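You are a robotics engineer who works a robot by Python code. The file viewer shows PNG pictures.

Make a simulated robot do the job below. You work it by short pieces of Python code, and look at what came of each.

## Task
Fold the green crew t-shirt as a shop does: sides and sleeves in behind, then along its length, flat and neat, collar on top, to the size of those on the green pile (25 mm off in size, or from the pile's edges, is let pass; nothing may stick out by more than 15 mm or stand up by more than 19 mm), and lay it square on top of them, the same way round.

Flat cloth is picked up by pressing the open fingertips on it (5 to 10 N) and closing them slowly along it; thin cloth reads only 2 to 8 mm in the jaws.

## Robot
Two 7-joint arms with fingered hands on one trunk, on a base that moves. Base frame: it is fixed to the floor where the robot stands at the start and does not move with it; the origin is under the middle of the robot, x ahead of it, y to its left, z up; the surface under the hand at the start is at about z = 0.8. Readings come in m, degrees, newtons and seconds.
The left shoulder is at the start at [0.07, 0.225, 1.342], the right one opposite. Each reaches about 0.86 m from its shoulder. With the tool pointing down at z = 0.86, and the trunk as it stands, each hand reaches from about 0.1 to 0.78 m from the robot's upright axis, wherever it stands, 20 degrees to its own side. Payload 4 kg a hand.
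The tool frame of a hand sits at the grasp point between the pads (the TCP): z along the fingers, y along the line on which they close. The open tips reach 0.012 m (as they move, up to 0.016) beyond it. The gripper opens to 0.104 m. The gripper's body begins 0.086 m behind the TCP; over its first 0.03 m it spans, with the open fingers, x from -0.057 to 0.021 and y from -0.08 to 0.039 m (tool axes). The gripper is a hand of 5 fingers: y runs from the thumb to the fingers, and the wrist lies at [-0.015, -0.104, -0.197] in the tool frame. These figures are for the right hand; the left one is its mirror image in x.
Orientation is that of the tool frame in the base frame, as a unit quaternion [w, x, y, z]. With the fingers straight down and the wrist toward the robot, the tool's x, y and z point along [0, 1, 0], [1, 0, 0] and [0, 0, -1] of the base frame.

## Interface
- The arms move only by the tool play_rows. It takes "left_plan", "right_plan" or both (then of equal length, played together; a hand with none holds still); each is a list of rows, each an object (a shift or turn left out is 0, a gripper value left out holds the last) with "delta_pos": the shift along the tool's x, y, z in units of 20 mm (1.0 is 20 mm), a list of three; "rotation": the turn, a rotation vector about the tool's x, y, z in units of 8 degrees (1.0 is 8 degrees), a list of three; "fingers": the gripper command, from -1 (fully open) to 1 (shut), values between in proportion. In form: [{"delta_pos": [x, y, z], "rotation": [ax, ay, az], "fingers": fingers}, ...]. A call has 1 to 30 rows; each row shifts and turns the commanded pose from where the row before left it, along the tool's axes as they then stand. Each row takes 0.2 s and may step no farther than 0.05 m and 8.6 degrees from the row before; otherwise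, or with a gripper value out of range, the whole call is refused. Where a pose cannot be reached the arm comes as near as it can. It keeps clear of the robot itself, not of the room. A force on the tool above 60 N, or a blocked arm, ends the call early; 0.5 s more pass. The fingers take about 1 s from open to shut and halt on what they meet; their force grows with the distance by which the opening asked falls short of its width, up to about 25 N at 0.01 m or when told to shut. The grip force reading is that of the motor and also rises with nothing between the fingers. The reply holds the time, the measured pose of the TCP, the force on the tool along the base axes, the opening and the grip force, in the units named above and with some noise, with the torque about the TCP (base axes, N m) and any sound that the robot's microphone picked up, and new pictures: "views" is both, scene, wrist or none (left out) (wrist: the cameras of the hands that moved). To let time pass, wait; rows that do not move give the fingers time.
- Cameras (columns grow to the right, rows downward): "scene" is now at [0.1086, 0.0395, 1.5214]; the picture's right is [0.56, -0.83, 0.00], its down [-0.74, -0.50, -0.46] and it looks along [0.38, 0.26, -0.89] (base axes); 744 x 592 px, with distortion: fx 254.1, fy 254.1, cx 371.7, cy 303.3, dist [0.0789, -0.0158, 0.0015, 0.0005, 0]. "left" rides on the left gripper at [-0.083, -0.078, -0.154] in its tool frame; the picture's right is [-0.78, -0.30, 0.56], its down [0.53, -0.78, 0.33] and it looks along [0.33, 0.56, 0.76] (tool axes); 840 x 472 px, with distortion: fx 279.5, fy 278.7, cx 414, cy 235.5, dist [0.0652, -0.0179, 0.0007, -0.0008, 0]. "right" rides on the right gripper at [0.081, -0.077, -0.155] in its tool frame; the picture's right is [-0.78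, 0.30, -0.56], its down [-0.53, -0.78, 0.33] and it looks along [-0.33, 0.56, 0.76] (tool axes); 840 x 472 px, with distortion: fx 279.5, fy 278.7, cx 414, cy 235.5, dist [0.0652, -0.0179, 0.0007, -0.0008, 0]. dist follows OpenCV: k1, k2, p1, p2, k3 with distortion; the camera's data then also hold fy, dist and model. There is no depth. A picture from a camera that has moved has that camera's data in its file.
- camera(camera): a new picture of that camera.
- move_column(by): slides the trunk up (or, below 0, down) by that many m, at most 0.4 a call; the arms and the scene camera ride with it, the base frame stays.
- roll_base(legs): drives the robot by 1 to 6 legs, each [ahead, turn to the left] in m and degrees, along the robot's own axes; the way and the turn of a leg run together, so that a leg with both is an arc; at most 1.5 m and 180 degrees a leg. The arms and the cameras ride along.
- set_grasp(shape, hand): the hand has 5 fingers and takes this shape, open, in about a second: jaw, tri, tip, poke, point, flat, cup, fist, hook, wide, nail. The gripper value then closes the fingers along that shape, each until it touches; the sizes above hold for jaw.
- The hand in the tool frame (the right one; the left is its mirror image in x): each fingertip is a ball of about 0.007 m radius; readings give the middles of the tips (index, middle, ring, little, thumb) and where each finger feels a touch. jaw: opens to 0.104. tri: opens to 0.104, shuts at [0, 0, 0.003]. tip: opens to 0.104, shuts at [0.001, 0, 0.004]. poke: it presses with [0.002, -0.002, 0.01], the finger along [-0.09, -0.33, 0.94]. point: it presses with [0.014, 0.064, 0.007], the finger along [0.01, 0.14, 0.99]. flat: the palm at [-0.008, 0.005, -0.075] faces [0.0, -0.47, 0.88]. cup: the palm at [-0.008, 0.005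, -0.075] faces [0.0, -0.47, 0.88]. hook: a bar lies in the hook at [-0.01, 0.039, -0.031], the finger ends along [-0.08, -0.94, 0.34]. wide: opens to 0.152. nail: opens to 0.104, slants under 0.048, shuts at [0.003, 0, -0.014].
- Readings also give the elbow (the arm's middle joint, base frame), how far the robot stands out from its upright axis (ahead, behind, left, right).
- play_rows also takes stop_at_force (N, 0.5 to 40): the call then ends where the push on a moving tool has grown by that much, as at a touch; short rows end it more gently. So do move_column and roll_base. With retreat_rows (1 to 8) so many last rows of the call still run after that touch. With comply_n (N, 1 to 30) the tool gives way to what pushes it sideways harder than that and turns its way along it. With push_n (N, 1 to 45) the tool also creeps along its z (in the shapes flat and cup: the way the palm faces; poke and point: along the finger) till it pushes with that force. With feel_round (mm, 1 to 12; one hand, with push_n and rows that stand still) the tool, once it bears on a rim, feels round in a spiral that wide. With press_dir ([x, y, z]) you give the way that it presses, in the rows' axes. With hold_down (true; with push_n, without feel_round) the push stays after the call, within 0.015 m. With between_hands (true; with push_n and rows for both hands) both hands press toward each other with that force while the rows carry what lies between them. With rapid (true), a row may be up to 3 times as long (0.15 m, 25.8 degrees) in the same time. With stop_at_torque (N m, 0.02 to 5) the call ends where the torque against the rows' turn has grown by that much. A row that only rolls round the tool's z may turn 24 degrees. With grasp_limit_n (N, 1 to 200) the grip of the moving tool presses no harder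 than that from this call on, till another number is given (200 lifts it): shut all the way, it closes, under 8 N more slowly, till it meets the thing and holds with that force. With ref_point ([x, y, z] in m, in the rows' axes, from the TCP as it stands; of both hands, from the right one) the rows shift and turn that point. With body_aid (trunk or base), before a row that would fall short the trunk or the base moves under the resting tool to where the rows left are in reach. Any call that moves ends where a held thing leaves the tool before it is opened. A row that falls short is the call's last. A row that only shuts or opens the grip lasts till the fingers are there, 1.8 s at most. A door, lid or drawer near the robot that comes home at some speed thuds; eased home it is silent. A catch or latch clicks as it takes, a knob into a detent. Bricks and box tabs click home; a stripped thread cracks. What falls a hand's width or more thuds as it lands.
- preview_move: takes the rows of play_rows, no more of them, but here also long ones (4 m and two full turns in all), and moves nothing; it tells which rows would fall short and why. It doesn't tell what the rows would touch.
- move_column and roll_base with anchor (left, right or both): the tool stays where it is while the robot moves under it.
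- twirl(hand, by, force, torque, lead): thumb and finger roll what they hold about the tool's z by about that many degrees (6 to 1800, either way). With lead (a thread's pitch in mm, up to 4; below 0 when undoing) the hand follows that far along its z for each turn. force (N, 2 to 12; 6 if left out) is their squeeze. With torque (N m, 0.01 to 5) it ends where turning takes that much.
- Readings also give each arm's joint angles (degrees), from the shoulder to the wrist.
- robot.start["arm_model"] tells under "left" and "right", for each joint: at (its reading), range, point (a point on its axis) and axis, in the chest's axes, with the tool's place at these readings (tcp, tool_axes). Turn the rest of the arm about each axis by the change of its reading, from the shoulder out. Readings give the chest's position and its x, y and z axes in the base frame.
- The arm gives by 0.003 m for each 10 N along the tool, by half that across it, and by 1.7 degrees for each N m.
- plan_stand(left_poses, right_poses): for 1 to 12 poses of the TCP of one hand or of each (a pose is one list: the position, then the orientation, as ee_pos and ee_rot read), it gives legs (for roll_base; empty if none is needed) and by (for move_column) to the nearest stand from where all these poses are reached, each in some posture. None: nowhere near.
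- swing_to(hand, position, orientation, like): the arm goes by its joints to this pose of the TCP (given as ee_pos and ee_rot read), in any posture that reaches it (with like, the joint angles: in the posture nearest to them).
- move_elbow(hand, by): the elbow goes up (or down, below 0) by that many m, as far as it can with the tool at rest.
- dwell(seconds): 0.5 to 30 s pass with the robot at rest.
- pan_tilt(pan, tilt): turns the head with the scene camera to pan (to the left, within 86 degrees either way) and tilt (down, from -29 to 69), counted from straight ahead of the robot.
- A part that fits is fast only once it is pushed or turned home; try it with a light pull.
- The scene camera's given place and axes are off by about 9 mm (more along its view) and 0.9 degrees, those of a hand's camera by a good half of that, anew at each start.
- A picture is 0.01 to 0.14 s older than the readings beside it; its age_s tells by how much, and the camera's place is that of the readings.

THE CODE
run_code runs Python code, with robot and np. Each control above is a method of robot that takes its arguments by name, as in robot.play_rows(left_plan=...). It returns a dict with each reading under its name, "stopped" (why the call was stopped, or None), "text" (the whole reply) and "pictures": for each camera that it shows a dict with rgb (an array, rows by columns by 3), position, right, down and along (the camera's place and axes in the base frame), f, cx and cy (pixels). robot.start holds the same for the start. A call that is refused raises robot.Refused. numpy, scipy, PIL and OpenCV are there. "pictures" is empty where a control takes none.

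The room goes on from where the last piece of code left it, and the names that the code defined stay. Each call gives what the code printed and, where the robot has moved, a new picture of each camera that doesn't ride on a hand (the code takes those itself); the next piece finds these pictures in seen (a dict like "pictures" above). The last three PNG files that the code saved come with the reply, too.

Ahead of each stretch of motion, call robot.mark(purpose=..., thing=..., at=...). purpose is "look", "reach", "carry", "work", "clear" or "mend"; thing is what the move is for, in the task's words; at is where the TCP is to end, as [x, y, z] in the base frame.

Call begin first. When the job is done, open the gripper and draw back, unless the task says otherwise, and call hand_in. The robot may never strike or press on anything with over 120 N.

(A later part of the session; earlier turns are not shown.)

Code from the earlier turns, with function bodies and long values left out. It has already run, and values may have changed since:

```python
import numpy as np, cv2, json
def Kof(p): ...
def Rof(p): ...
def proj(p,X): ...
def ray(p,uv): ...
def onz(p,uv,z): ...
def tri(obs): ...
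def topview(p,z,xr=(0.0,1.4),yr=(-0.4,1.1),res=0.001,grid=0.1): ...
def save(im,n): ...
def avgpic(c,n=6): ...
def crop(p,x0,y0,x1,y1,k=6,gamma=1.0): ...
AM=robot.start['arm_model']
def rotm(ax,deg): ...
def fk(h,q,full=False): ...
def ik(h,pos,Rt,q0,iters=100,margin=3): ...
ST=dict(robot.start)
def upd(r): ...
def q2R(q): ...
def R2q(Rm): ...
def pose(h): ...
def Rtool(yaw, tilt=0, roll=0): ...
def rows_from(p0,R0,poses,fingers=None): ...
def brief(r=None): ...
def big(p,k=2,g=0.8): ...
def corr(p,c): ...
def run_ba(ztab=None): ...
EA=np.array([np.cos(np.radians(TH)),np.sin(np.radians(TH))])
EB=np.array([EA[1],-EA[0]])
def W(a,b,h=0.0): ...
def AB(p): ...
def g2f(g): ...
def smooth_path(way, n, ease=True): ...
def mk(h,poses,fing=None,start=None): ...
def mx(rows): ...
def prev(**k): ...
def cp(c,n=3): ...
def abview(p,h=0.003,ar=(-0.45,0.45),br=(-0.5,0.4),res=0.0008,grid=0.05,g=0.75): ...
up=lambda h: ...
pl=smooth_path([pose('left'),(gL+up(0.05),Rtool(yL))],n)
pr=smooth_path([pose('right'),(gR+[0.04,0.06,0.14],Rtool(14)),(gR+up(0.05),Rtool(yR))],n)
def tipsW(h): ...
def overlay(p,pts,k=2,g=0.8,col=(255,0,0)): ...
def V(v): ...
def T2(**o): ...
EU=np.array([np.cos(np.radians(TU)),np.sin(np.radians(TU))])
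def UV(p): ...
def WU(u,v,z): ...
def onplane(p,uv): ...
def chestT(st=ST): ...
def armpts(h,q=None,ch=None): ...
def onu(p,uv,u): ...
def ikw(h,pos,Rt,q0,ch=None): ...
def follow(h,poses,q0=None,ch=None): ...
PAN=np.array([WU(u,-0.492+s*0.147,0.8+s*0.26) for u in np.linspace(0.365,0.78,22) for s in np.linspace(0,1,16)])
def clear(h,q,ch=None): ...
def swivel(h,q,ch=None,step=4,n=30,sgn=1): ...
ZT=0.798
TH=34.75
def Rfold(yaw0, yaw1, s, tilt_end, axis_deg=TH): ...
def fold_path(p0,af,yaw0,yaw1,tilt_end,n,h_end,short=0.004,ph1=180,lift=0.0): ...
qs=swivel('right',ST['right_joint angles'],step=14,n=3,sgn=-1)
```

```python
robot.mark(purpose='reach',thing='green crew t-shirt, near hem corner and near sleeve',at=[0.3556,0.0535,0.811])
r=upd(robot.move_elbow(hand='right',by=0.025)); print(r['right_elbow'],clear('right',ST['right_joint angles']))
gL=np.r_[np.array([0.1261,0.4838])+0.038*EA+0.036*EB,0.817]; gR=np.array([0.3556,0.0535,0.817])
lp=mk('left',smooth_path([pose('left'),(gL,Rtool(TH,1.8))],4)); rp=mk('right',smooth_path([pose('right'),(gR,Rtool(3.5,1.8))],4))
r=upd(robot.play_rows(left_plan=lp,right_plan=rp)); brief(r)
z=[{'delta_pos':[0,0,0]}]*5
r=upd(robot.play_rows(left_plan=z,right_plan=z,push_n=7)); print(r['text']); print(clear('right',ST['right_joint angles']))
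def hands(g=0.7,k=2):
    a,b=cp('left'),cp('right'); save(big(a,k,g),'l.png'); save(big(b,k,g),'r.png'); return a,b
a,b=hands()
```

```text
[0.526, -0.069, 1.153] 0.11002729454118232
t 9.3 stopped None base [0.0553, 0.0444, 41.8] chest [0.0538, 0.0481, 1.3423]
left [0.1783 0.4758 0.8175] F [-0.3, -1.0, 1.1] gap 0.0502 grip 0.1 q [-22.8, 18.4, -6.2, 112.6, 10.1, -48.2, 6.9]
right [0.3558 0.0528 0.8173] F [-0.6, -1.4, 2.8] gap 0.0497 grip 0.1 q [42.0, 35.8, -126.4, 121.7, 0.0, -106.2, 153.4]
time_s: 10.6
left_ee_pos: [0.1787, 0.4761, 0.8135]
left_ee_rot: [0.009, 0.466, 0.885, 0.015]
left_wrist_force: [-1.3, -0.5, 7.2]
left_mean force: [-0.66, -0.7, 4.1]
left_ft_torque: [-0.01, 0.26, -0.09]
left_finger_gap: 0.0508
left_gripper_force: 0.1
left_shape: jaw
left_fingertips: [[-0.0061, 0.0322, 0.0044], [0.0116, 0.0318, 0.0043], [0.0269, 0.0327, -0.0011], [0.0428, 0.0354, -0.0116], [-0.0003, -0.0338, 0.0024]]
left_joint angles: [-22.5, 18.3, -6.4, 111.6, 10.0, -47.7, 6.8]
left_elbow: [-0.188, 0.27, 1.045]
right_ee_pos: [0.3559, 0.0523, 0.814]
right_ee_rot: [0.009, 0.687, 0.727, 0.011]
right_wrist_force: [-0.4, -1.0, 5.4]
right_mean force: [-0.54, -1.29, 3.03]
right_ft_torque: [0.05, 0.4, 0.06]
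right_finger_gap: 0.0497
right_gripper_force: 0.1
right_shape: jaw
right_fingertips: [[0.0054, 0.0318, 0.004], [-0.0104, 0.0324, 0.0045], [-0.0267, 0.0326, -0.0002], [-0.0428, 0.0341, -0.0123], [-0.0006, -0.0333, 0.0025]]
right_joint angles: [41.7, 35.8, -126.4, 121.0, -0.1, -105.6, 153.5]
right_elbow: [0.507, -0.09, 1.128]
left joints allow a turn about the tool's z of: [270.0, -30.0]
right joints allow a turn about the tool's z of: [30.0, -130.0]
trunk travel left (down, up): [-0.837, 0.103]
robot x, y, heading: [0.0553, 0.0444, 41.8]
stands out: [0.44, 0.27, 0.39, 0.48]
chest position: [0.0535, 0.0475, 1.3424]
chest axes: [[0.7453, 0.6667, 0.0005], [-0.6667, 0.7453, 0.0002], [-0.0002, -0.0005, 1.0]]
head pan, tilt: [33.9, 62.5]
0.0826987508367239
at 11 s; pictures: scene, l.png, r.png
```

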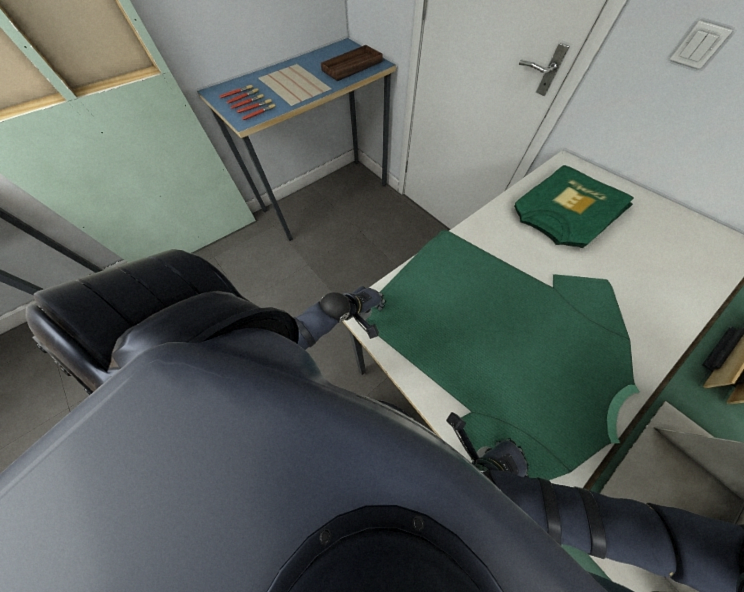

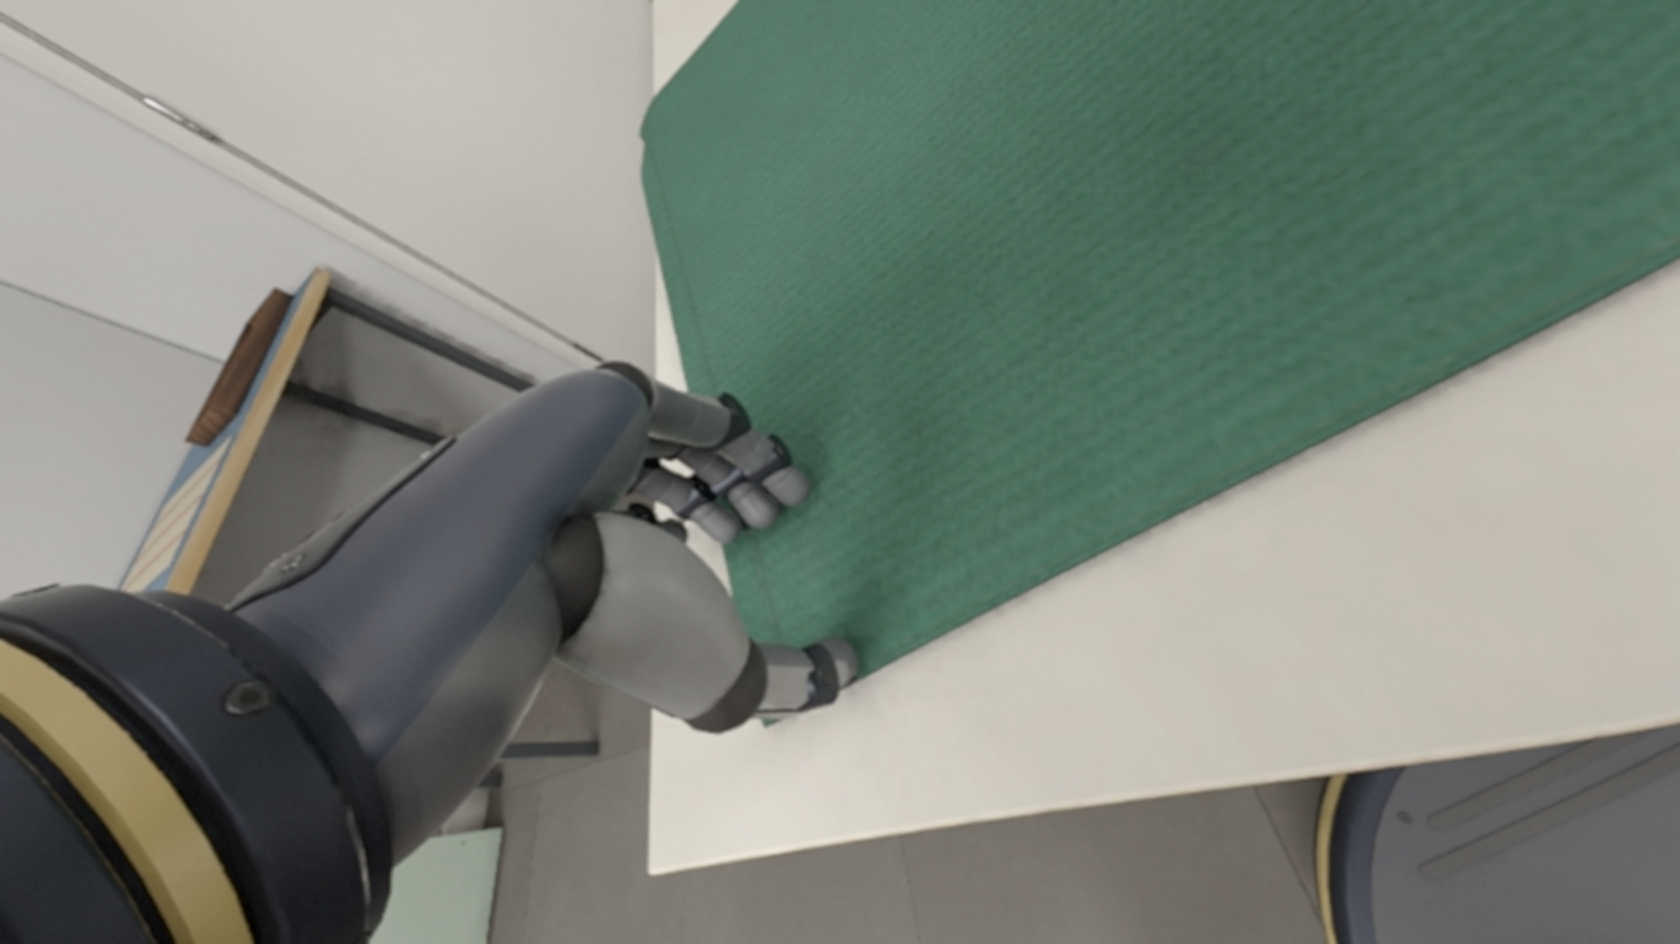

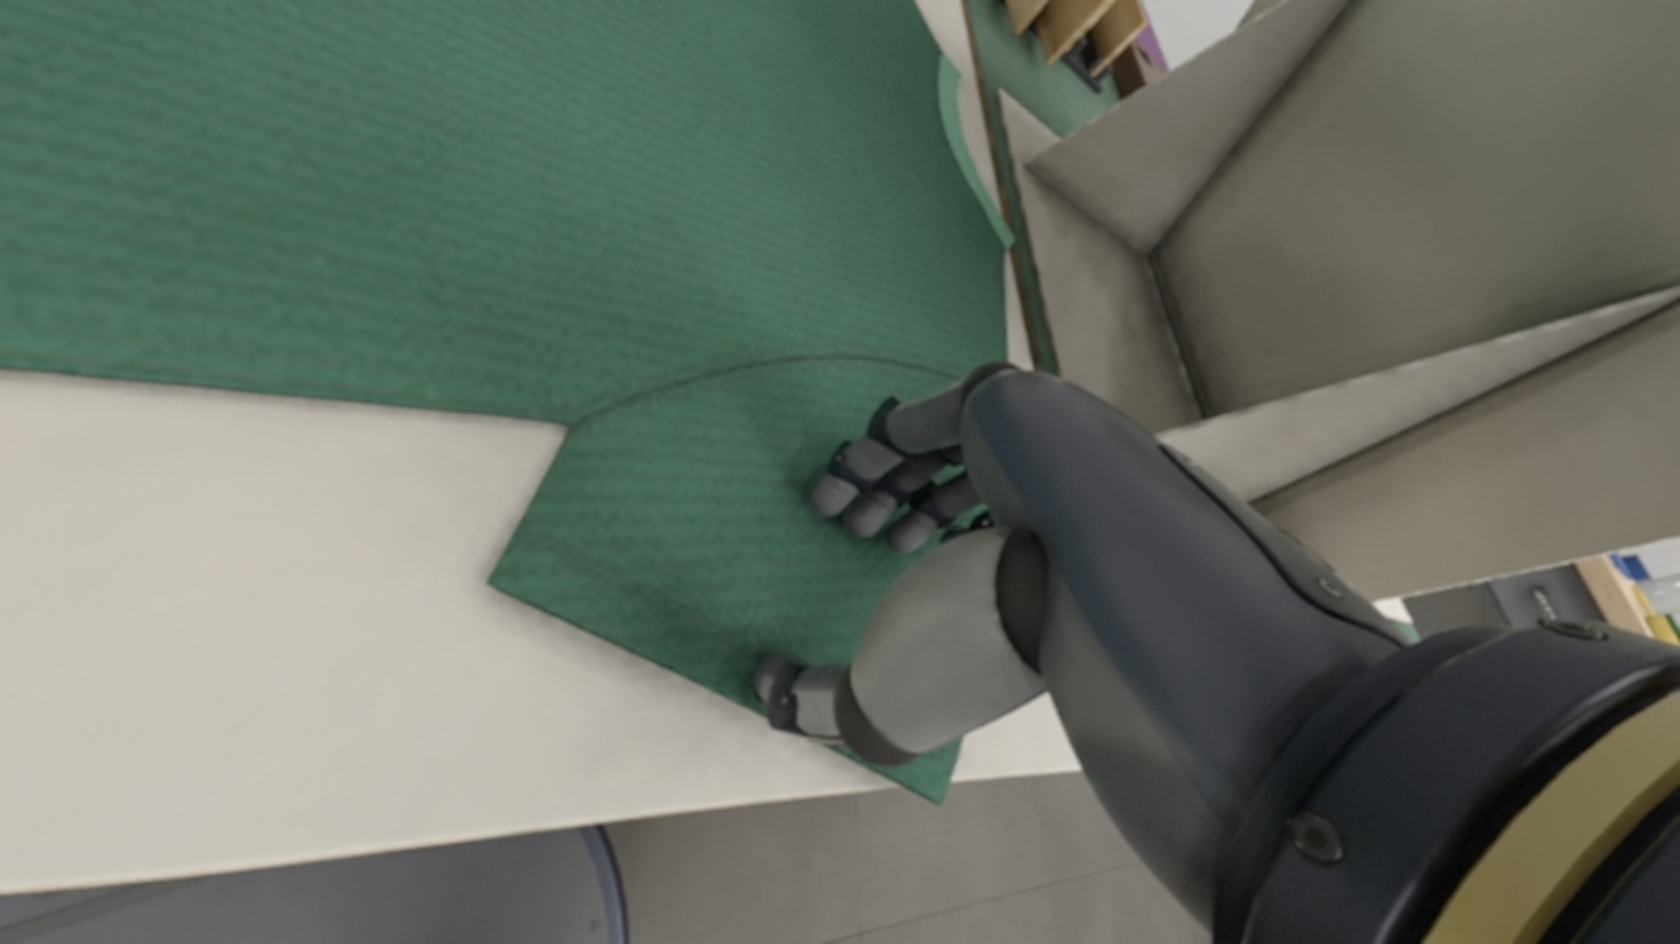

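```python
ZT=0.8005
def close_rows(h,g0,shift,n=8,pre=2,post=2):
    p,Rm=pose(h); y=Rm[:,1].copy(); y[2]=0; y/=np.linalg.norm(y)
    d=Rm.T@(y*shift/n)/0.02
    rows=[{'delta_pos':[0,0,0]} for i in range(pre)]
    rows+=[{'delta_pos':[float(x) for x in d],'fingers':g2f(g0*(1-(i+1)/n))} for i in range(n)]
    return rows+[{'delta_pos':[0,0,0],'fingers':1.0} for i in range(post)]
robot.mark(purpose='work',thing='green crew t-shirt: pinch up the near side',at=[0.3776,0.054,0.813])
r=upd(robot.play_rows(left_plan=close_rows('left',0.05,0.022),right_plan=close_rows('right',0.05,0.022),push_n=8)); print(r['text']); print(clear('right',ST['right_joint angles']))
a,b=hands()
```

```text
time_s: 13.5
left_ee_pos: [0.1969, 0.4883, 0.8128]
left_ee_rot: [0.012, 0.466, 0.885, 0.019]
left_wrist_force: [-1.8, -1.5, 9.4]
left_mean force: [-2.26, -1.49, 9.22]
left_ft_torque: [0.05, -0.15, 0.0]
left_finger_gap: 0.0086
left_gripper_force: 25.2
left_shape: jaw
left_fingertips: [[-0.0049, 0.0123, 0.0042], [0.0103, 0.0113, 0.0023], [0.0272, 0.0069, -0.0004], [0.0434, 0.0088, -0.0122], [-0.003, -0.002, -0.0003]]
left_joint angles: [-18.6, 17.8, -7.2, 108.8, 10.4, -48.1, 6.5]
left_elbow: [-0.171, 0.281, 1.038]
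right_ee_pos: [0.377, 0.0534, 0.8125]
right_ee_rot: [0.01, 0.686, 0.727, 0.013]
right_wrist_force: [-2.1, -2.5, 10.0]
right_mean force: [-2.49, -2.15, 9.75]
right_ft_torque: [0.18, -0.06, 0.18]
right_finger_gap: 0.0081
right_gripper_force: 25.2
right_shape: jaw
right_fingertips: [[0.0081, 0.0129, 0.0038], [-0.0101, 0.0115, 0.0031], [-0.0271, 0.0069, 0.0005], [-0.0434, 0.0082, -0.0123], [0.0019, -0.0015, -0.0008]]
right_joint angles: [43.6, 38.4, -125.9, 120.5, -0.2, -102.2, 151.9]
right_elbow: [0.516, -0.099, 1.14]
left joints allow a turn about the tool's z of: [260.0, -30.0]
right joints allow a turn about the tool's z of: [50.0, -130.0]
trunk travel left (down, up): [-0.837, 0.103]
robot x, y, heading: [0.0553, 0.0445, 41.8]
stands out: [0.45, 0.27, 0.39, 0.5]
chest position: [0.0526, 0.0467, 1.3424]
chest axes: [[0.7455, 0.6665, 0.0016], [-0.6665, 0.7455, 0.0002], [-0.0011, -0.0012, 1.0]]
head pan, tilt: [33.9, 62.5]
0.08758557822246231
at 14 s; pictures: scene, l.png, r.png
```

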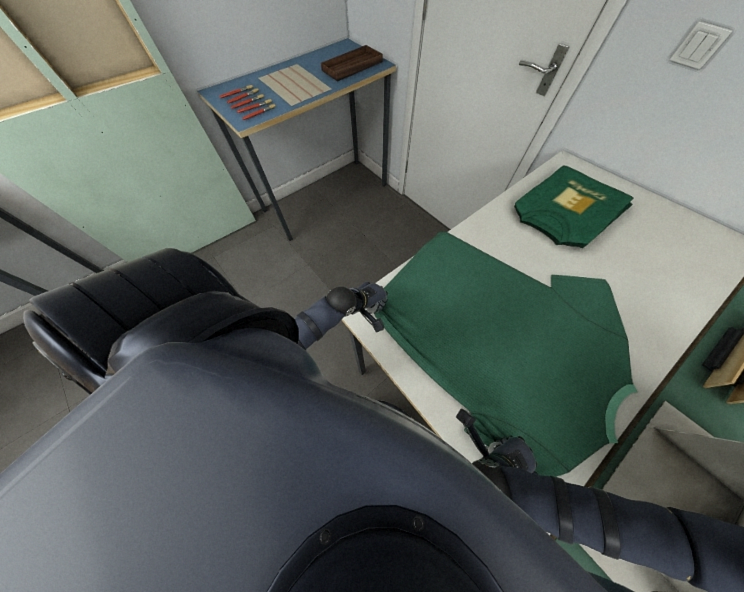

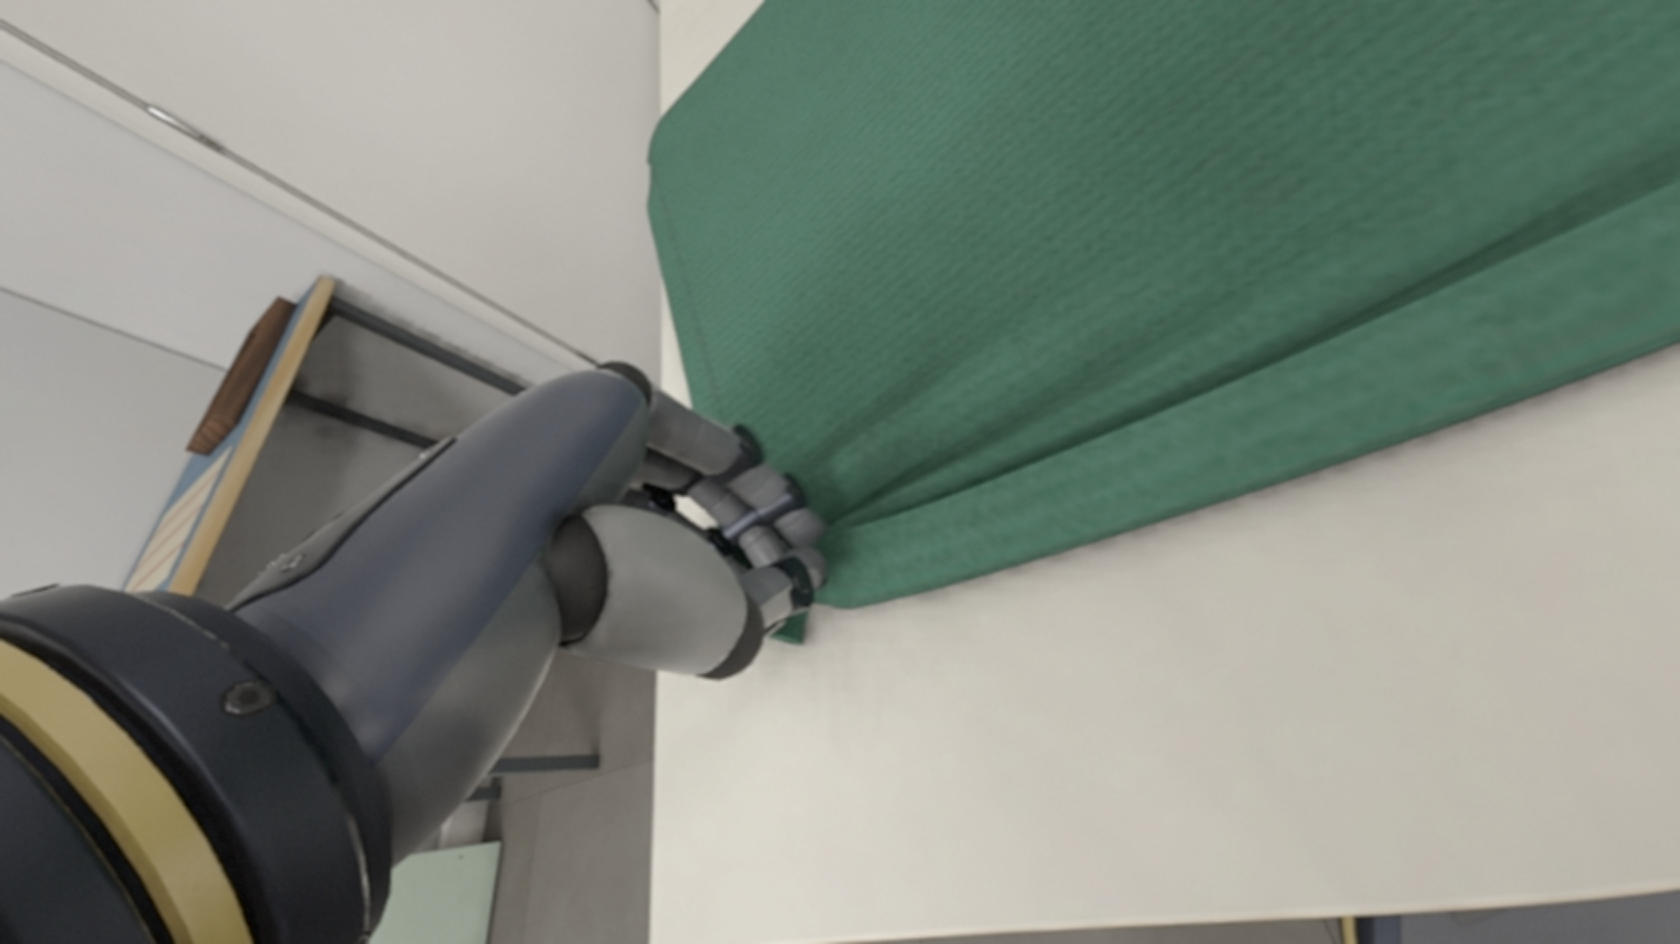

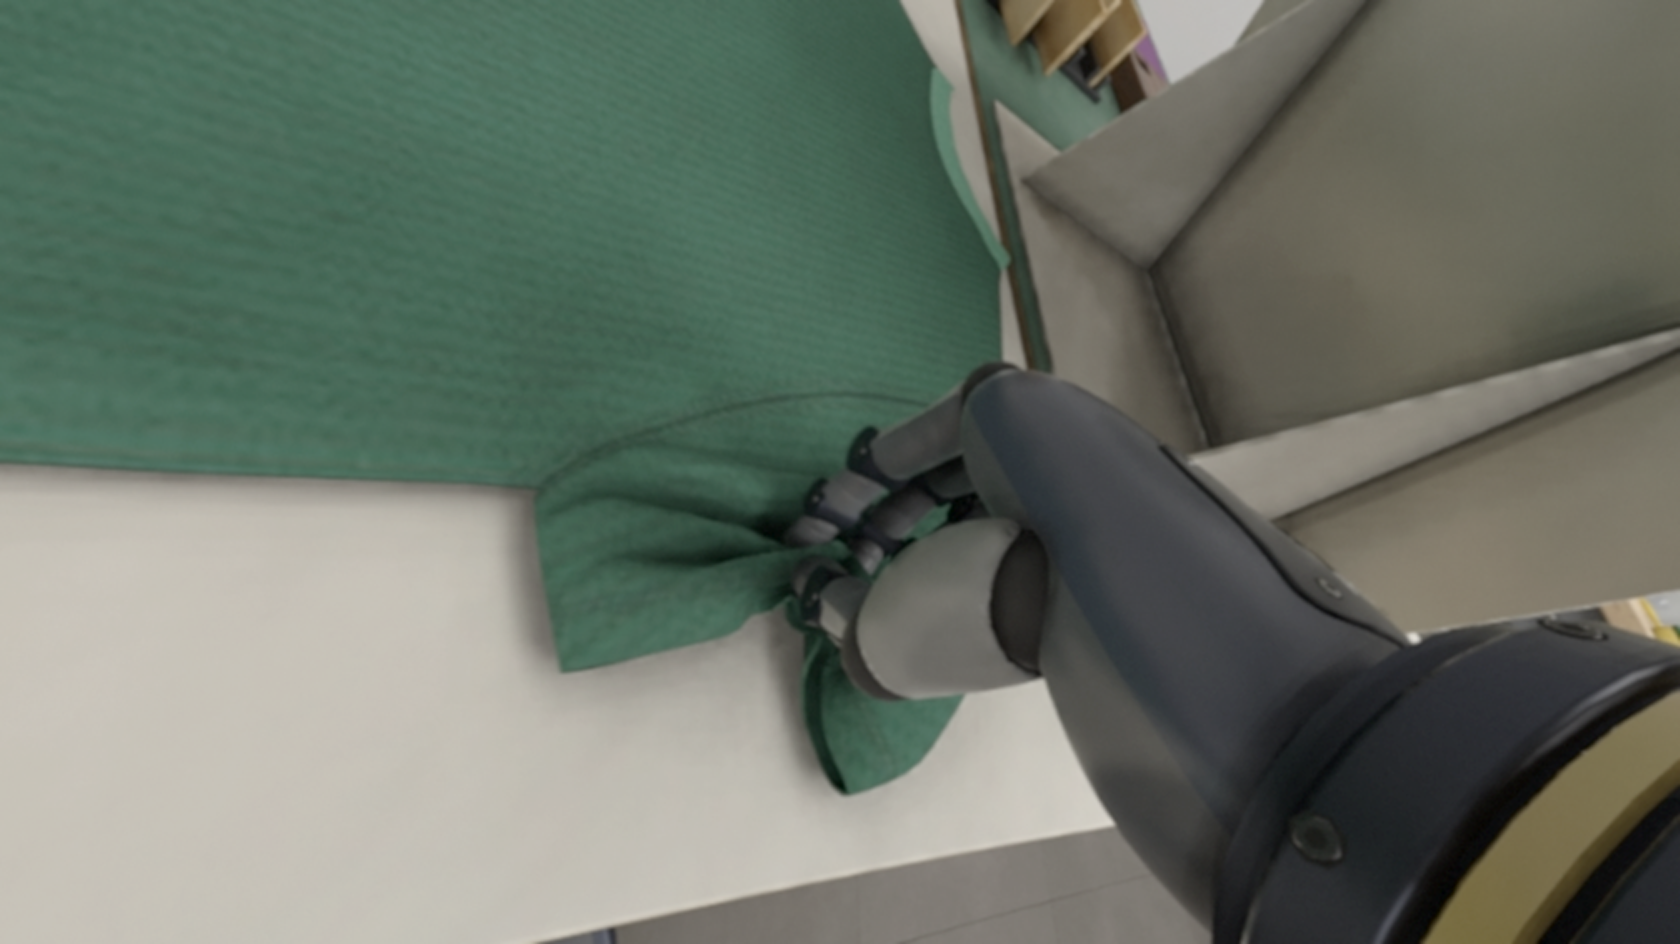

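```python
s=cp('scene'); save(abview(s),'a.png')
print(AB(pose('left')[0]),AB(pose('right')[0]))
save(crop(a,330,200,480,340,7,0.6),'l.png'); save(crop(b,330,220,500,410,6,0.6),'r.png')
```

```text
[-0.18839401 -0.37861028  0.0123    ] [-0.28830699  0.08138039  0.012     ]
at 14 s; pictures: a.png, l.png, r.png
```

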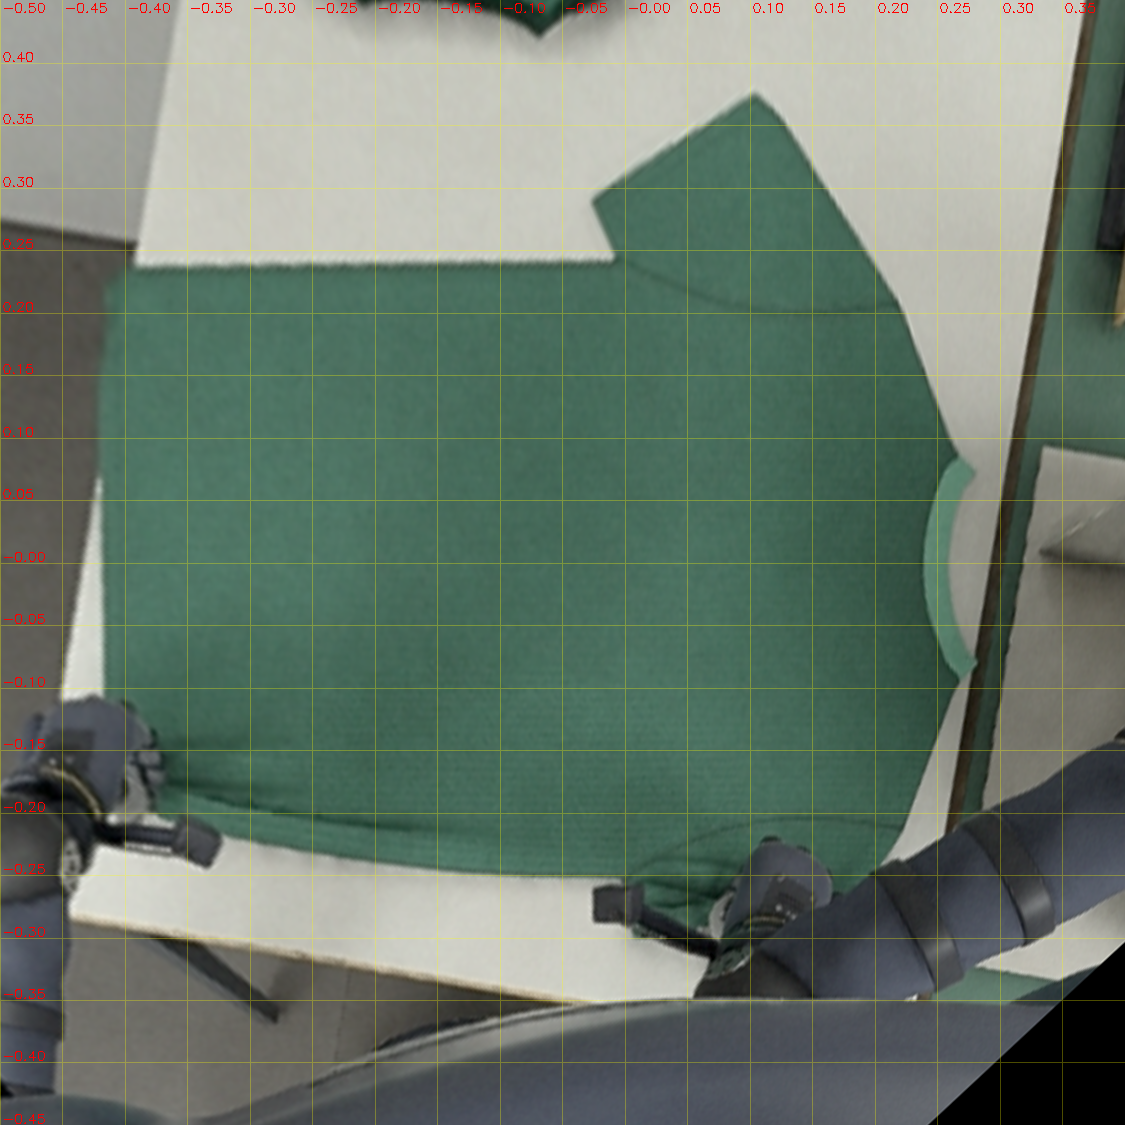

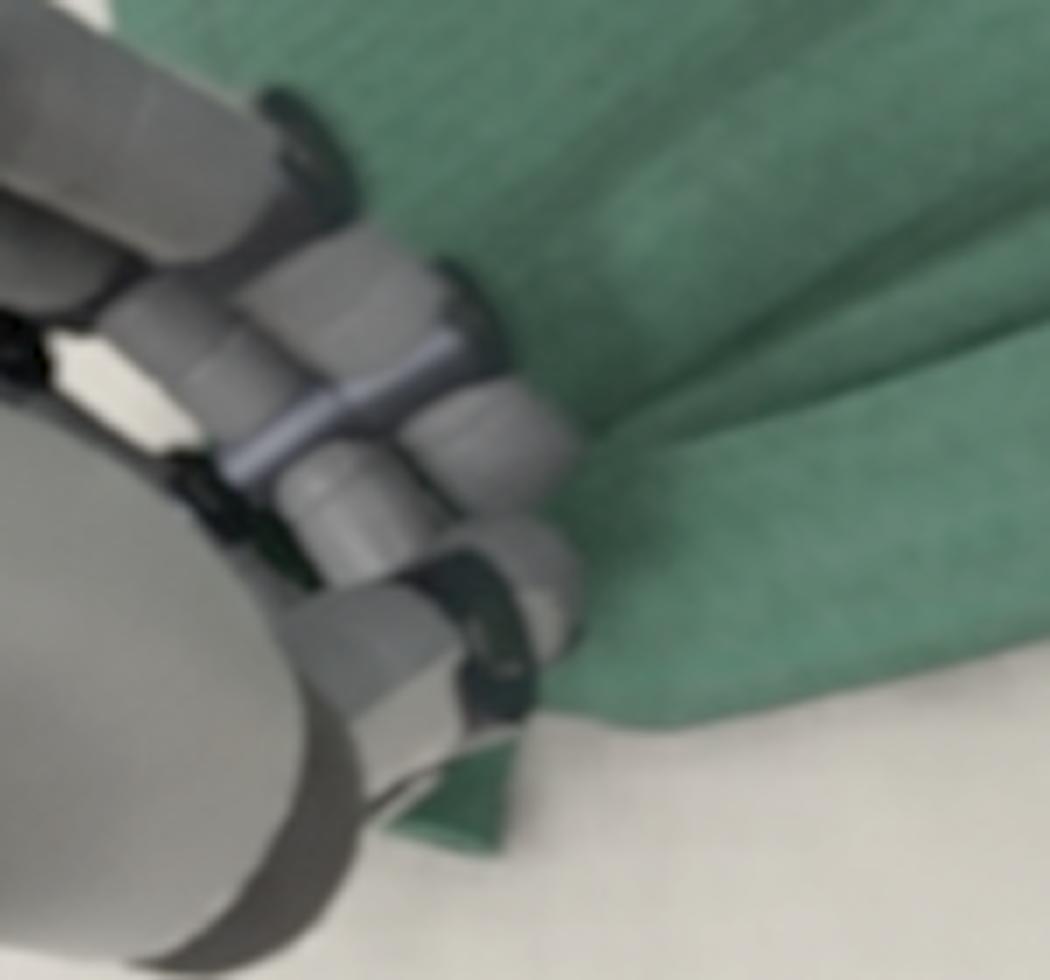

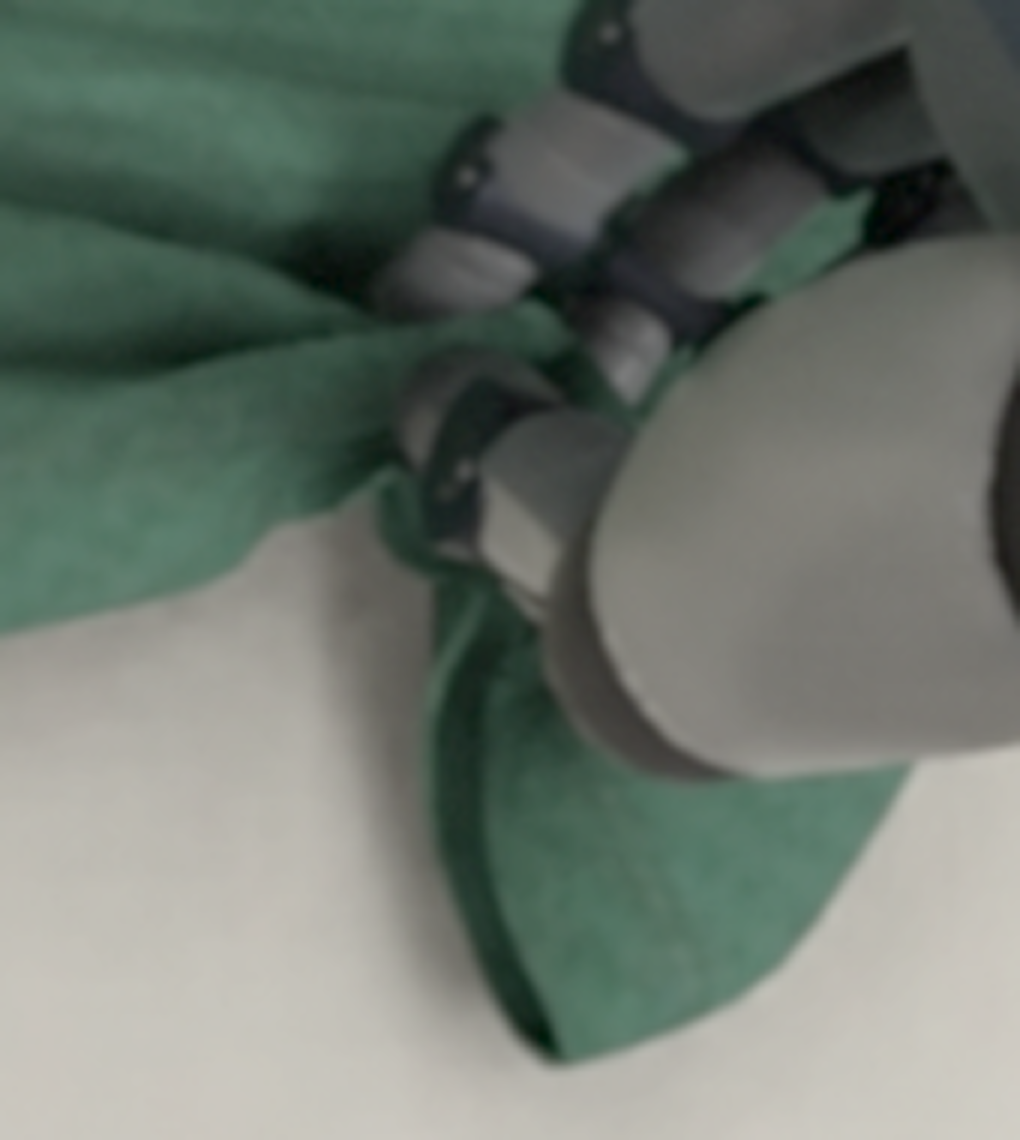

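```python
pl=fold_path(pose('left')[0],-0.141,TH,TH,-25,18,0.022,short=0.0,lift=0.008)
pr=fold_path(pose('right')[0],-0.138,3.5,62,-25,18,0.025,lift=0.0)
for x,y in zip(pl,pr): print(np.round(AB(x[0]),3),np.round(AB(y[0]),3))
k=9
lp,rp=mk('left',pl[:k]),mk('right',pr[:k])
prev(left_plan=lp,right_plan=rp)
robot.mark(purpose='work',thing='green crew t-shirt: fold the near side in',at=[float(x) for x in pr[-1][0]])
r=upd(robot.play_rows(left_plan=lp,right_plan=rp)); brief(r); print(clear('right',ST['right_joint angles']),AB(pose('left')[0]),AB(pose('right')[0]))
a,b=hands(); s=cp('scene'); save(crop(s,300,190,680,540,4,0.7),'a.png')
```

```text
[-0.188 -0.379  0.018] [-0.286  0.081  0.029]
[-0.186 -0.379  0.024] [-0.28   0.081  0.047]
[-0.182 -0.379  0.031] [-0.268  0.081  0.065]
[-0.177 -0.379  0.037] [-0.252  0.081  0.083]
[-0.172 -0.379  0.043] [-0.234  0.081  0.099]
[-0.166 -0.379  0.049] [-0.215  0.081  0.116]
[-0.159 -0.379  0.055] [-0.194  0.081  0.133]
[-0.15  -0.379  0.06 ] [-0.168  0.081  0.147]
[-0.141 -0.379  0.063] [-0.138  0.081  0.153]
[-0.132 -0.379  0.062] [-0.108  0.081  0.148]
[-0.123 -0.379  0.058] [-0.083  0.081  0.135]
[-0.116 -0.379  0.053] [-0.062  0.081  0.12 ]
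[-0.11  -0.379  0.048] [-0.043  0.081  0.105]
[-0.105 -0.379  0.043] [-0.026  0.081  0.09 ]
[-0.1   -0.379  0.038] [-0.011  0.081  0.074]
[-0.096 -0.379  0.033] [0.001 0.081 0.057]
[-0.094 -0.379  0.027] [0.007 0.081 0.04 ]
[-0.094 -0.379  0.022] [0.008 0.081 0.025]
{'left_plan': (np.float64(0.01), np.float64(3.5)), 'right_plan': (np.float64(0.03), np.float64(4.3))} every row is in reach
left fingertips at the last pose, as now bent (base frame): [[0.249, 0.515, 0.852], [0.237, 0.53, 0.852], [0.224, 0.541, 0.857], [0.219, 0.556, 0.868], [0.236, 0.512, 0.859]]
right fingertips at the last pose, as now bent (base frame): [[0.509, 0.149, 0.943], [0.514, 0.136, 0.945], [0.52, 0.12, 0.948], [0.532, 0.109, 0.96], [0.501, 0.141, 0.95]]
t 17.5 stopped None base [0.0553, 0.0445, 41.8] chest [0.0538, 0.048, 1.342]
left [0.2355 0.5154 0.8583] F [0.9, -0.4, -0.4] gap 0.0 grip 24.4 q [0.5, 17.1, -10.3, 105.6, 14.0, -78.6, 7.4]
right [0.5016 0.1397 0.9484] F [-0.2, 0.7, 0.8] gap 0.0055 grip 25.0 q [75.0, 60.3, -112.0, 127.6, 34.7, -68.1, 93.5]
0.1902631363138572 [-0.14123153 -0.37887504  0.0578    ] [-0.13673906  0.08149385  0.1479    ]
at 18 s; pictures: scene, l.png, r.png, a.png
```

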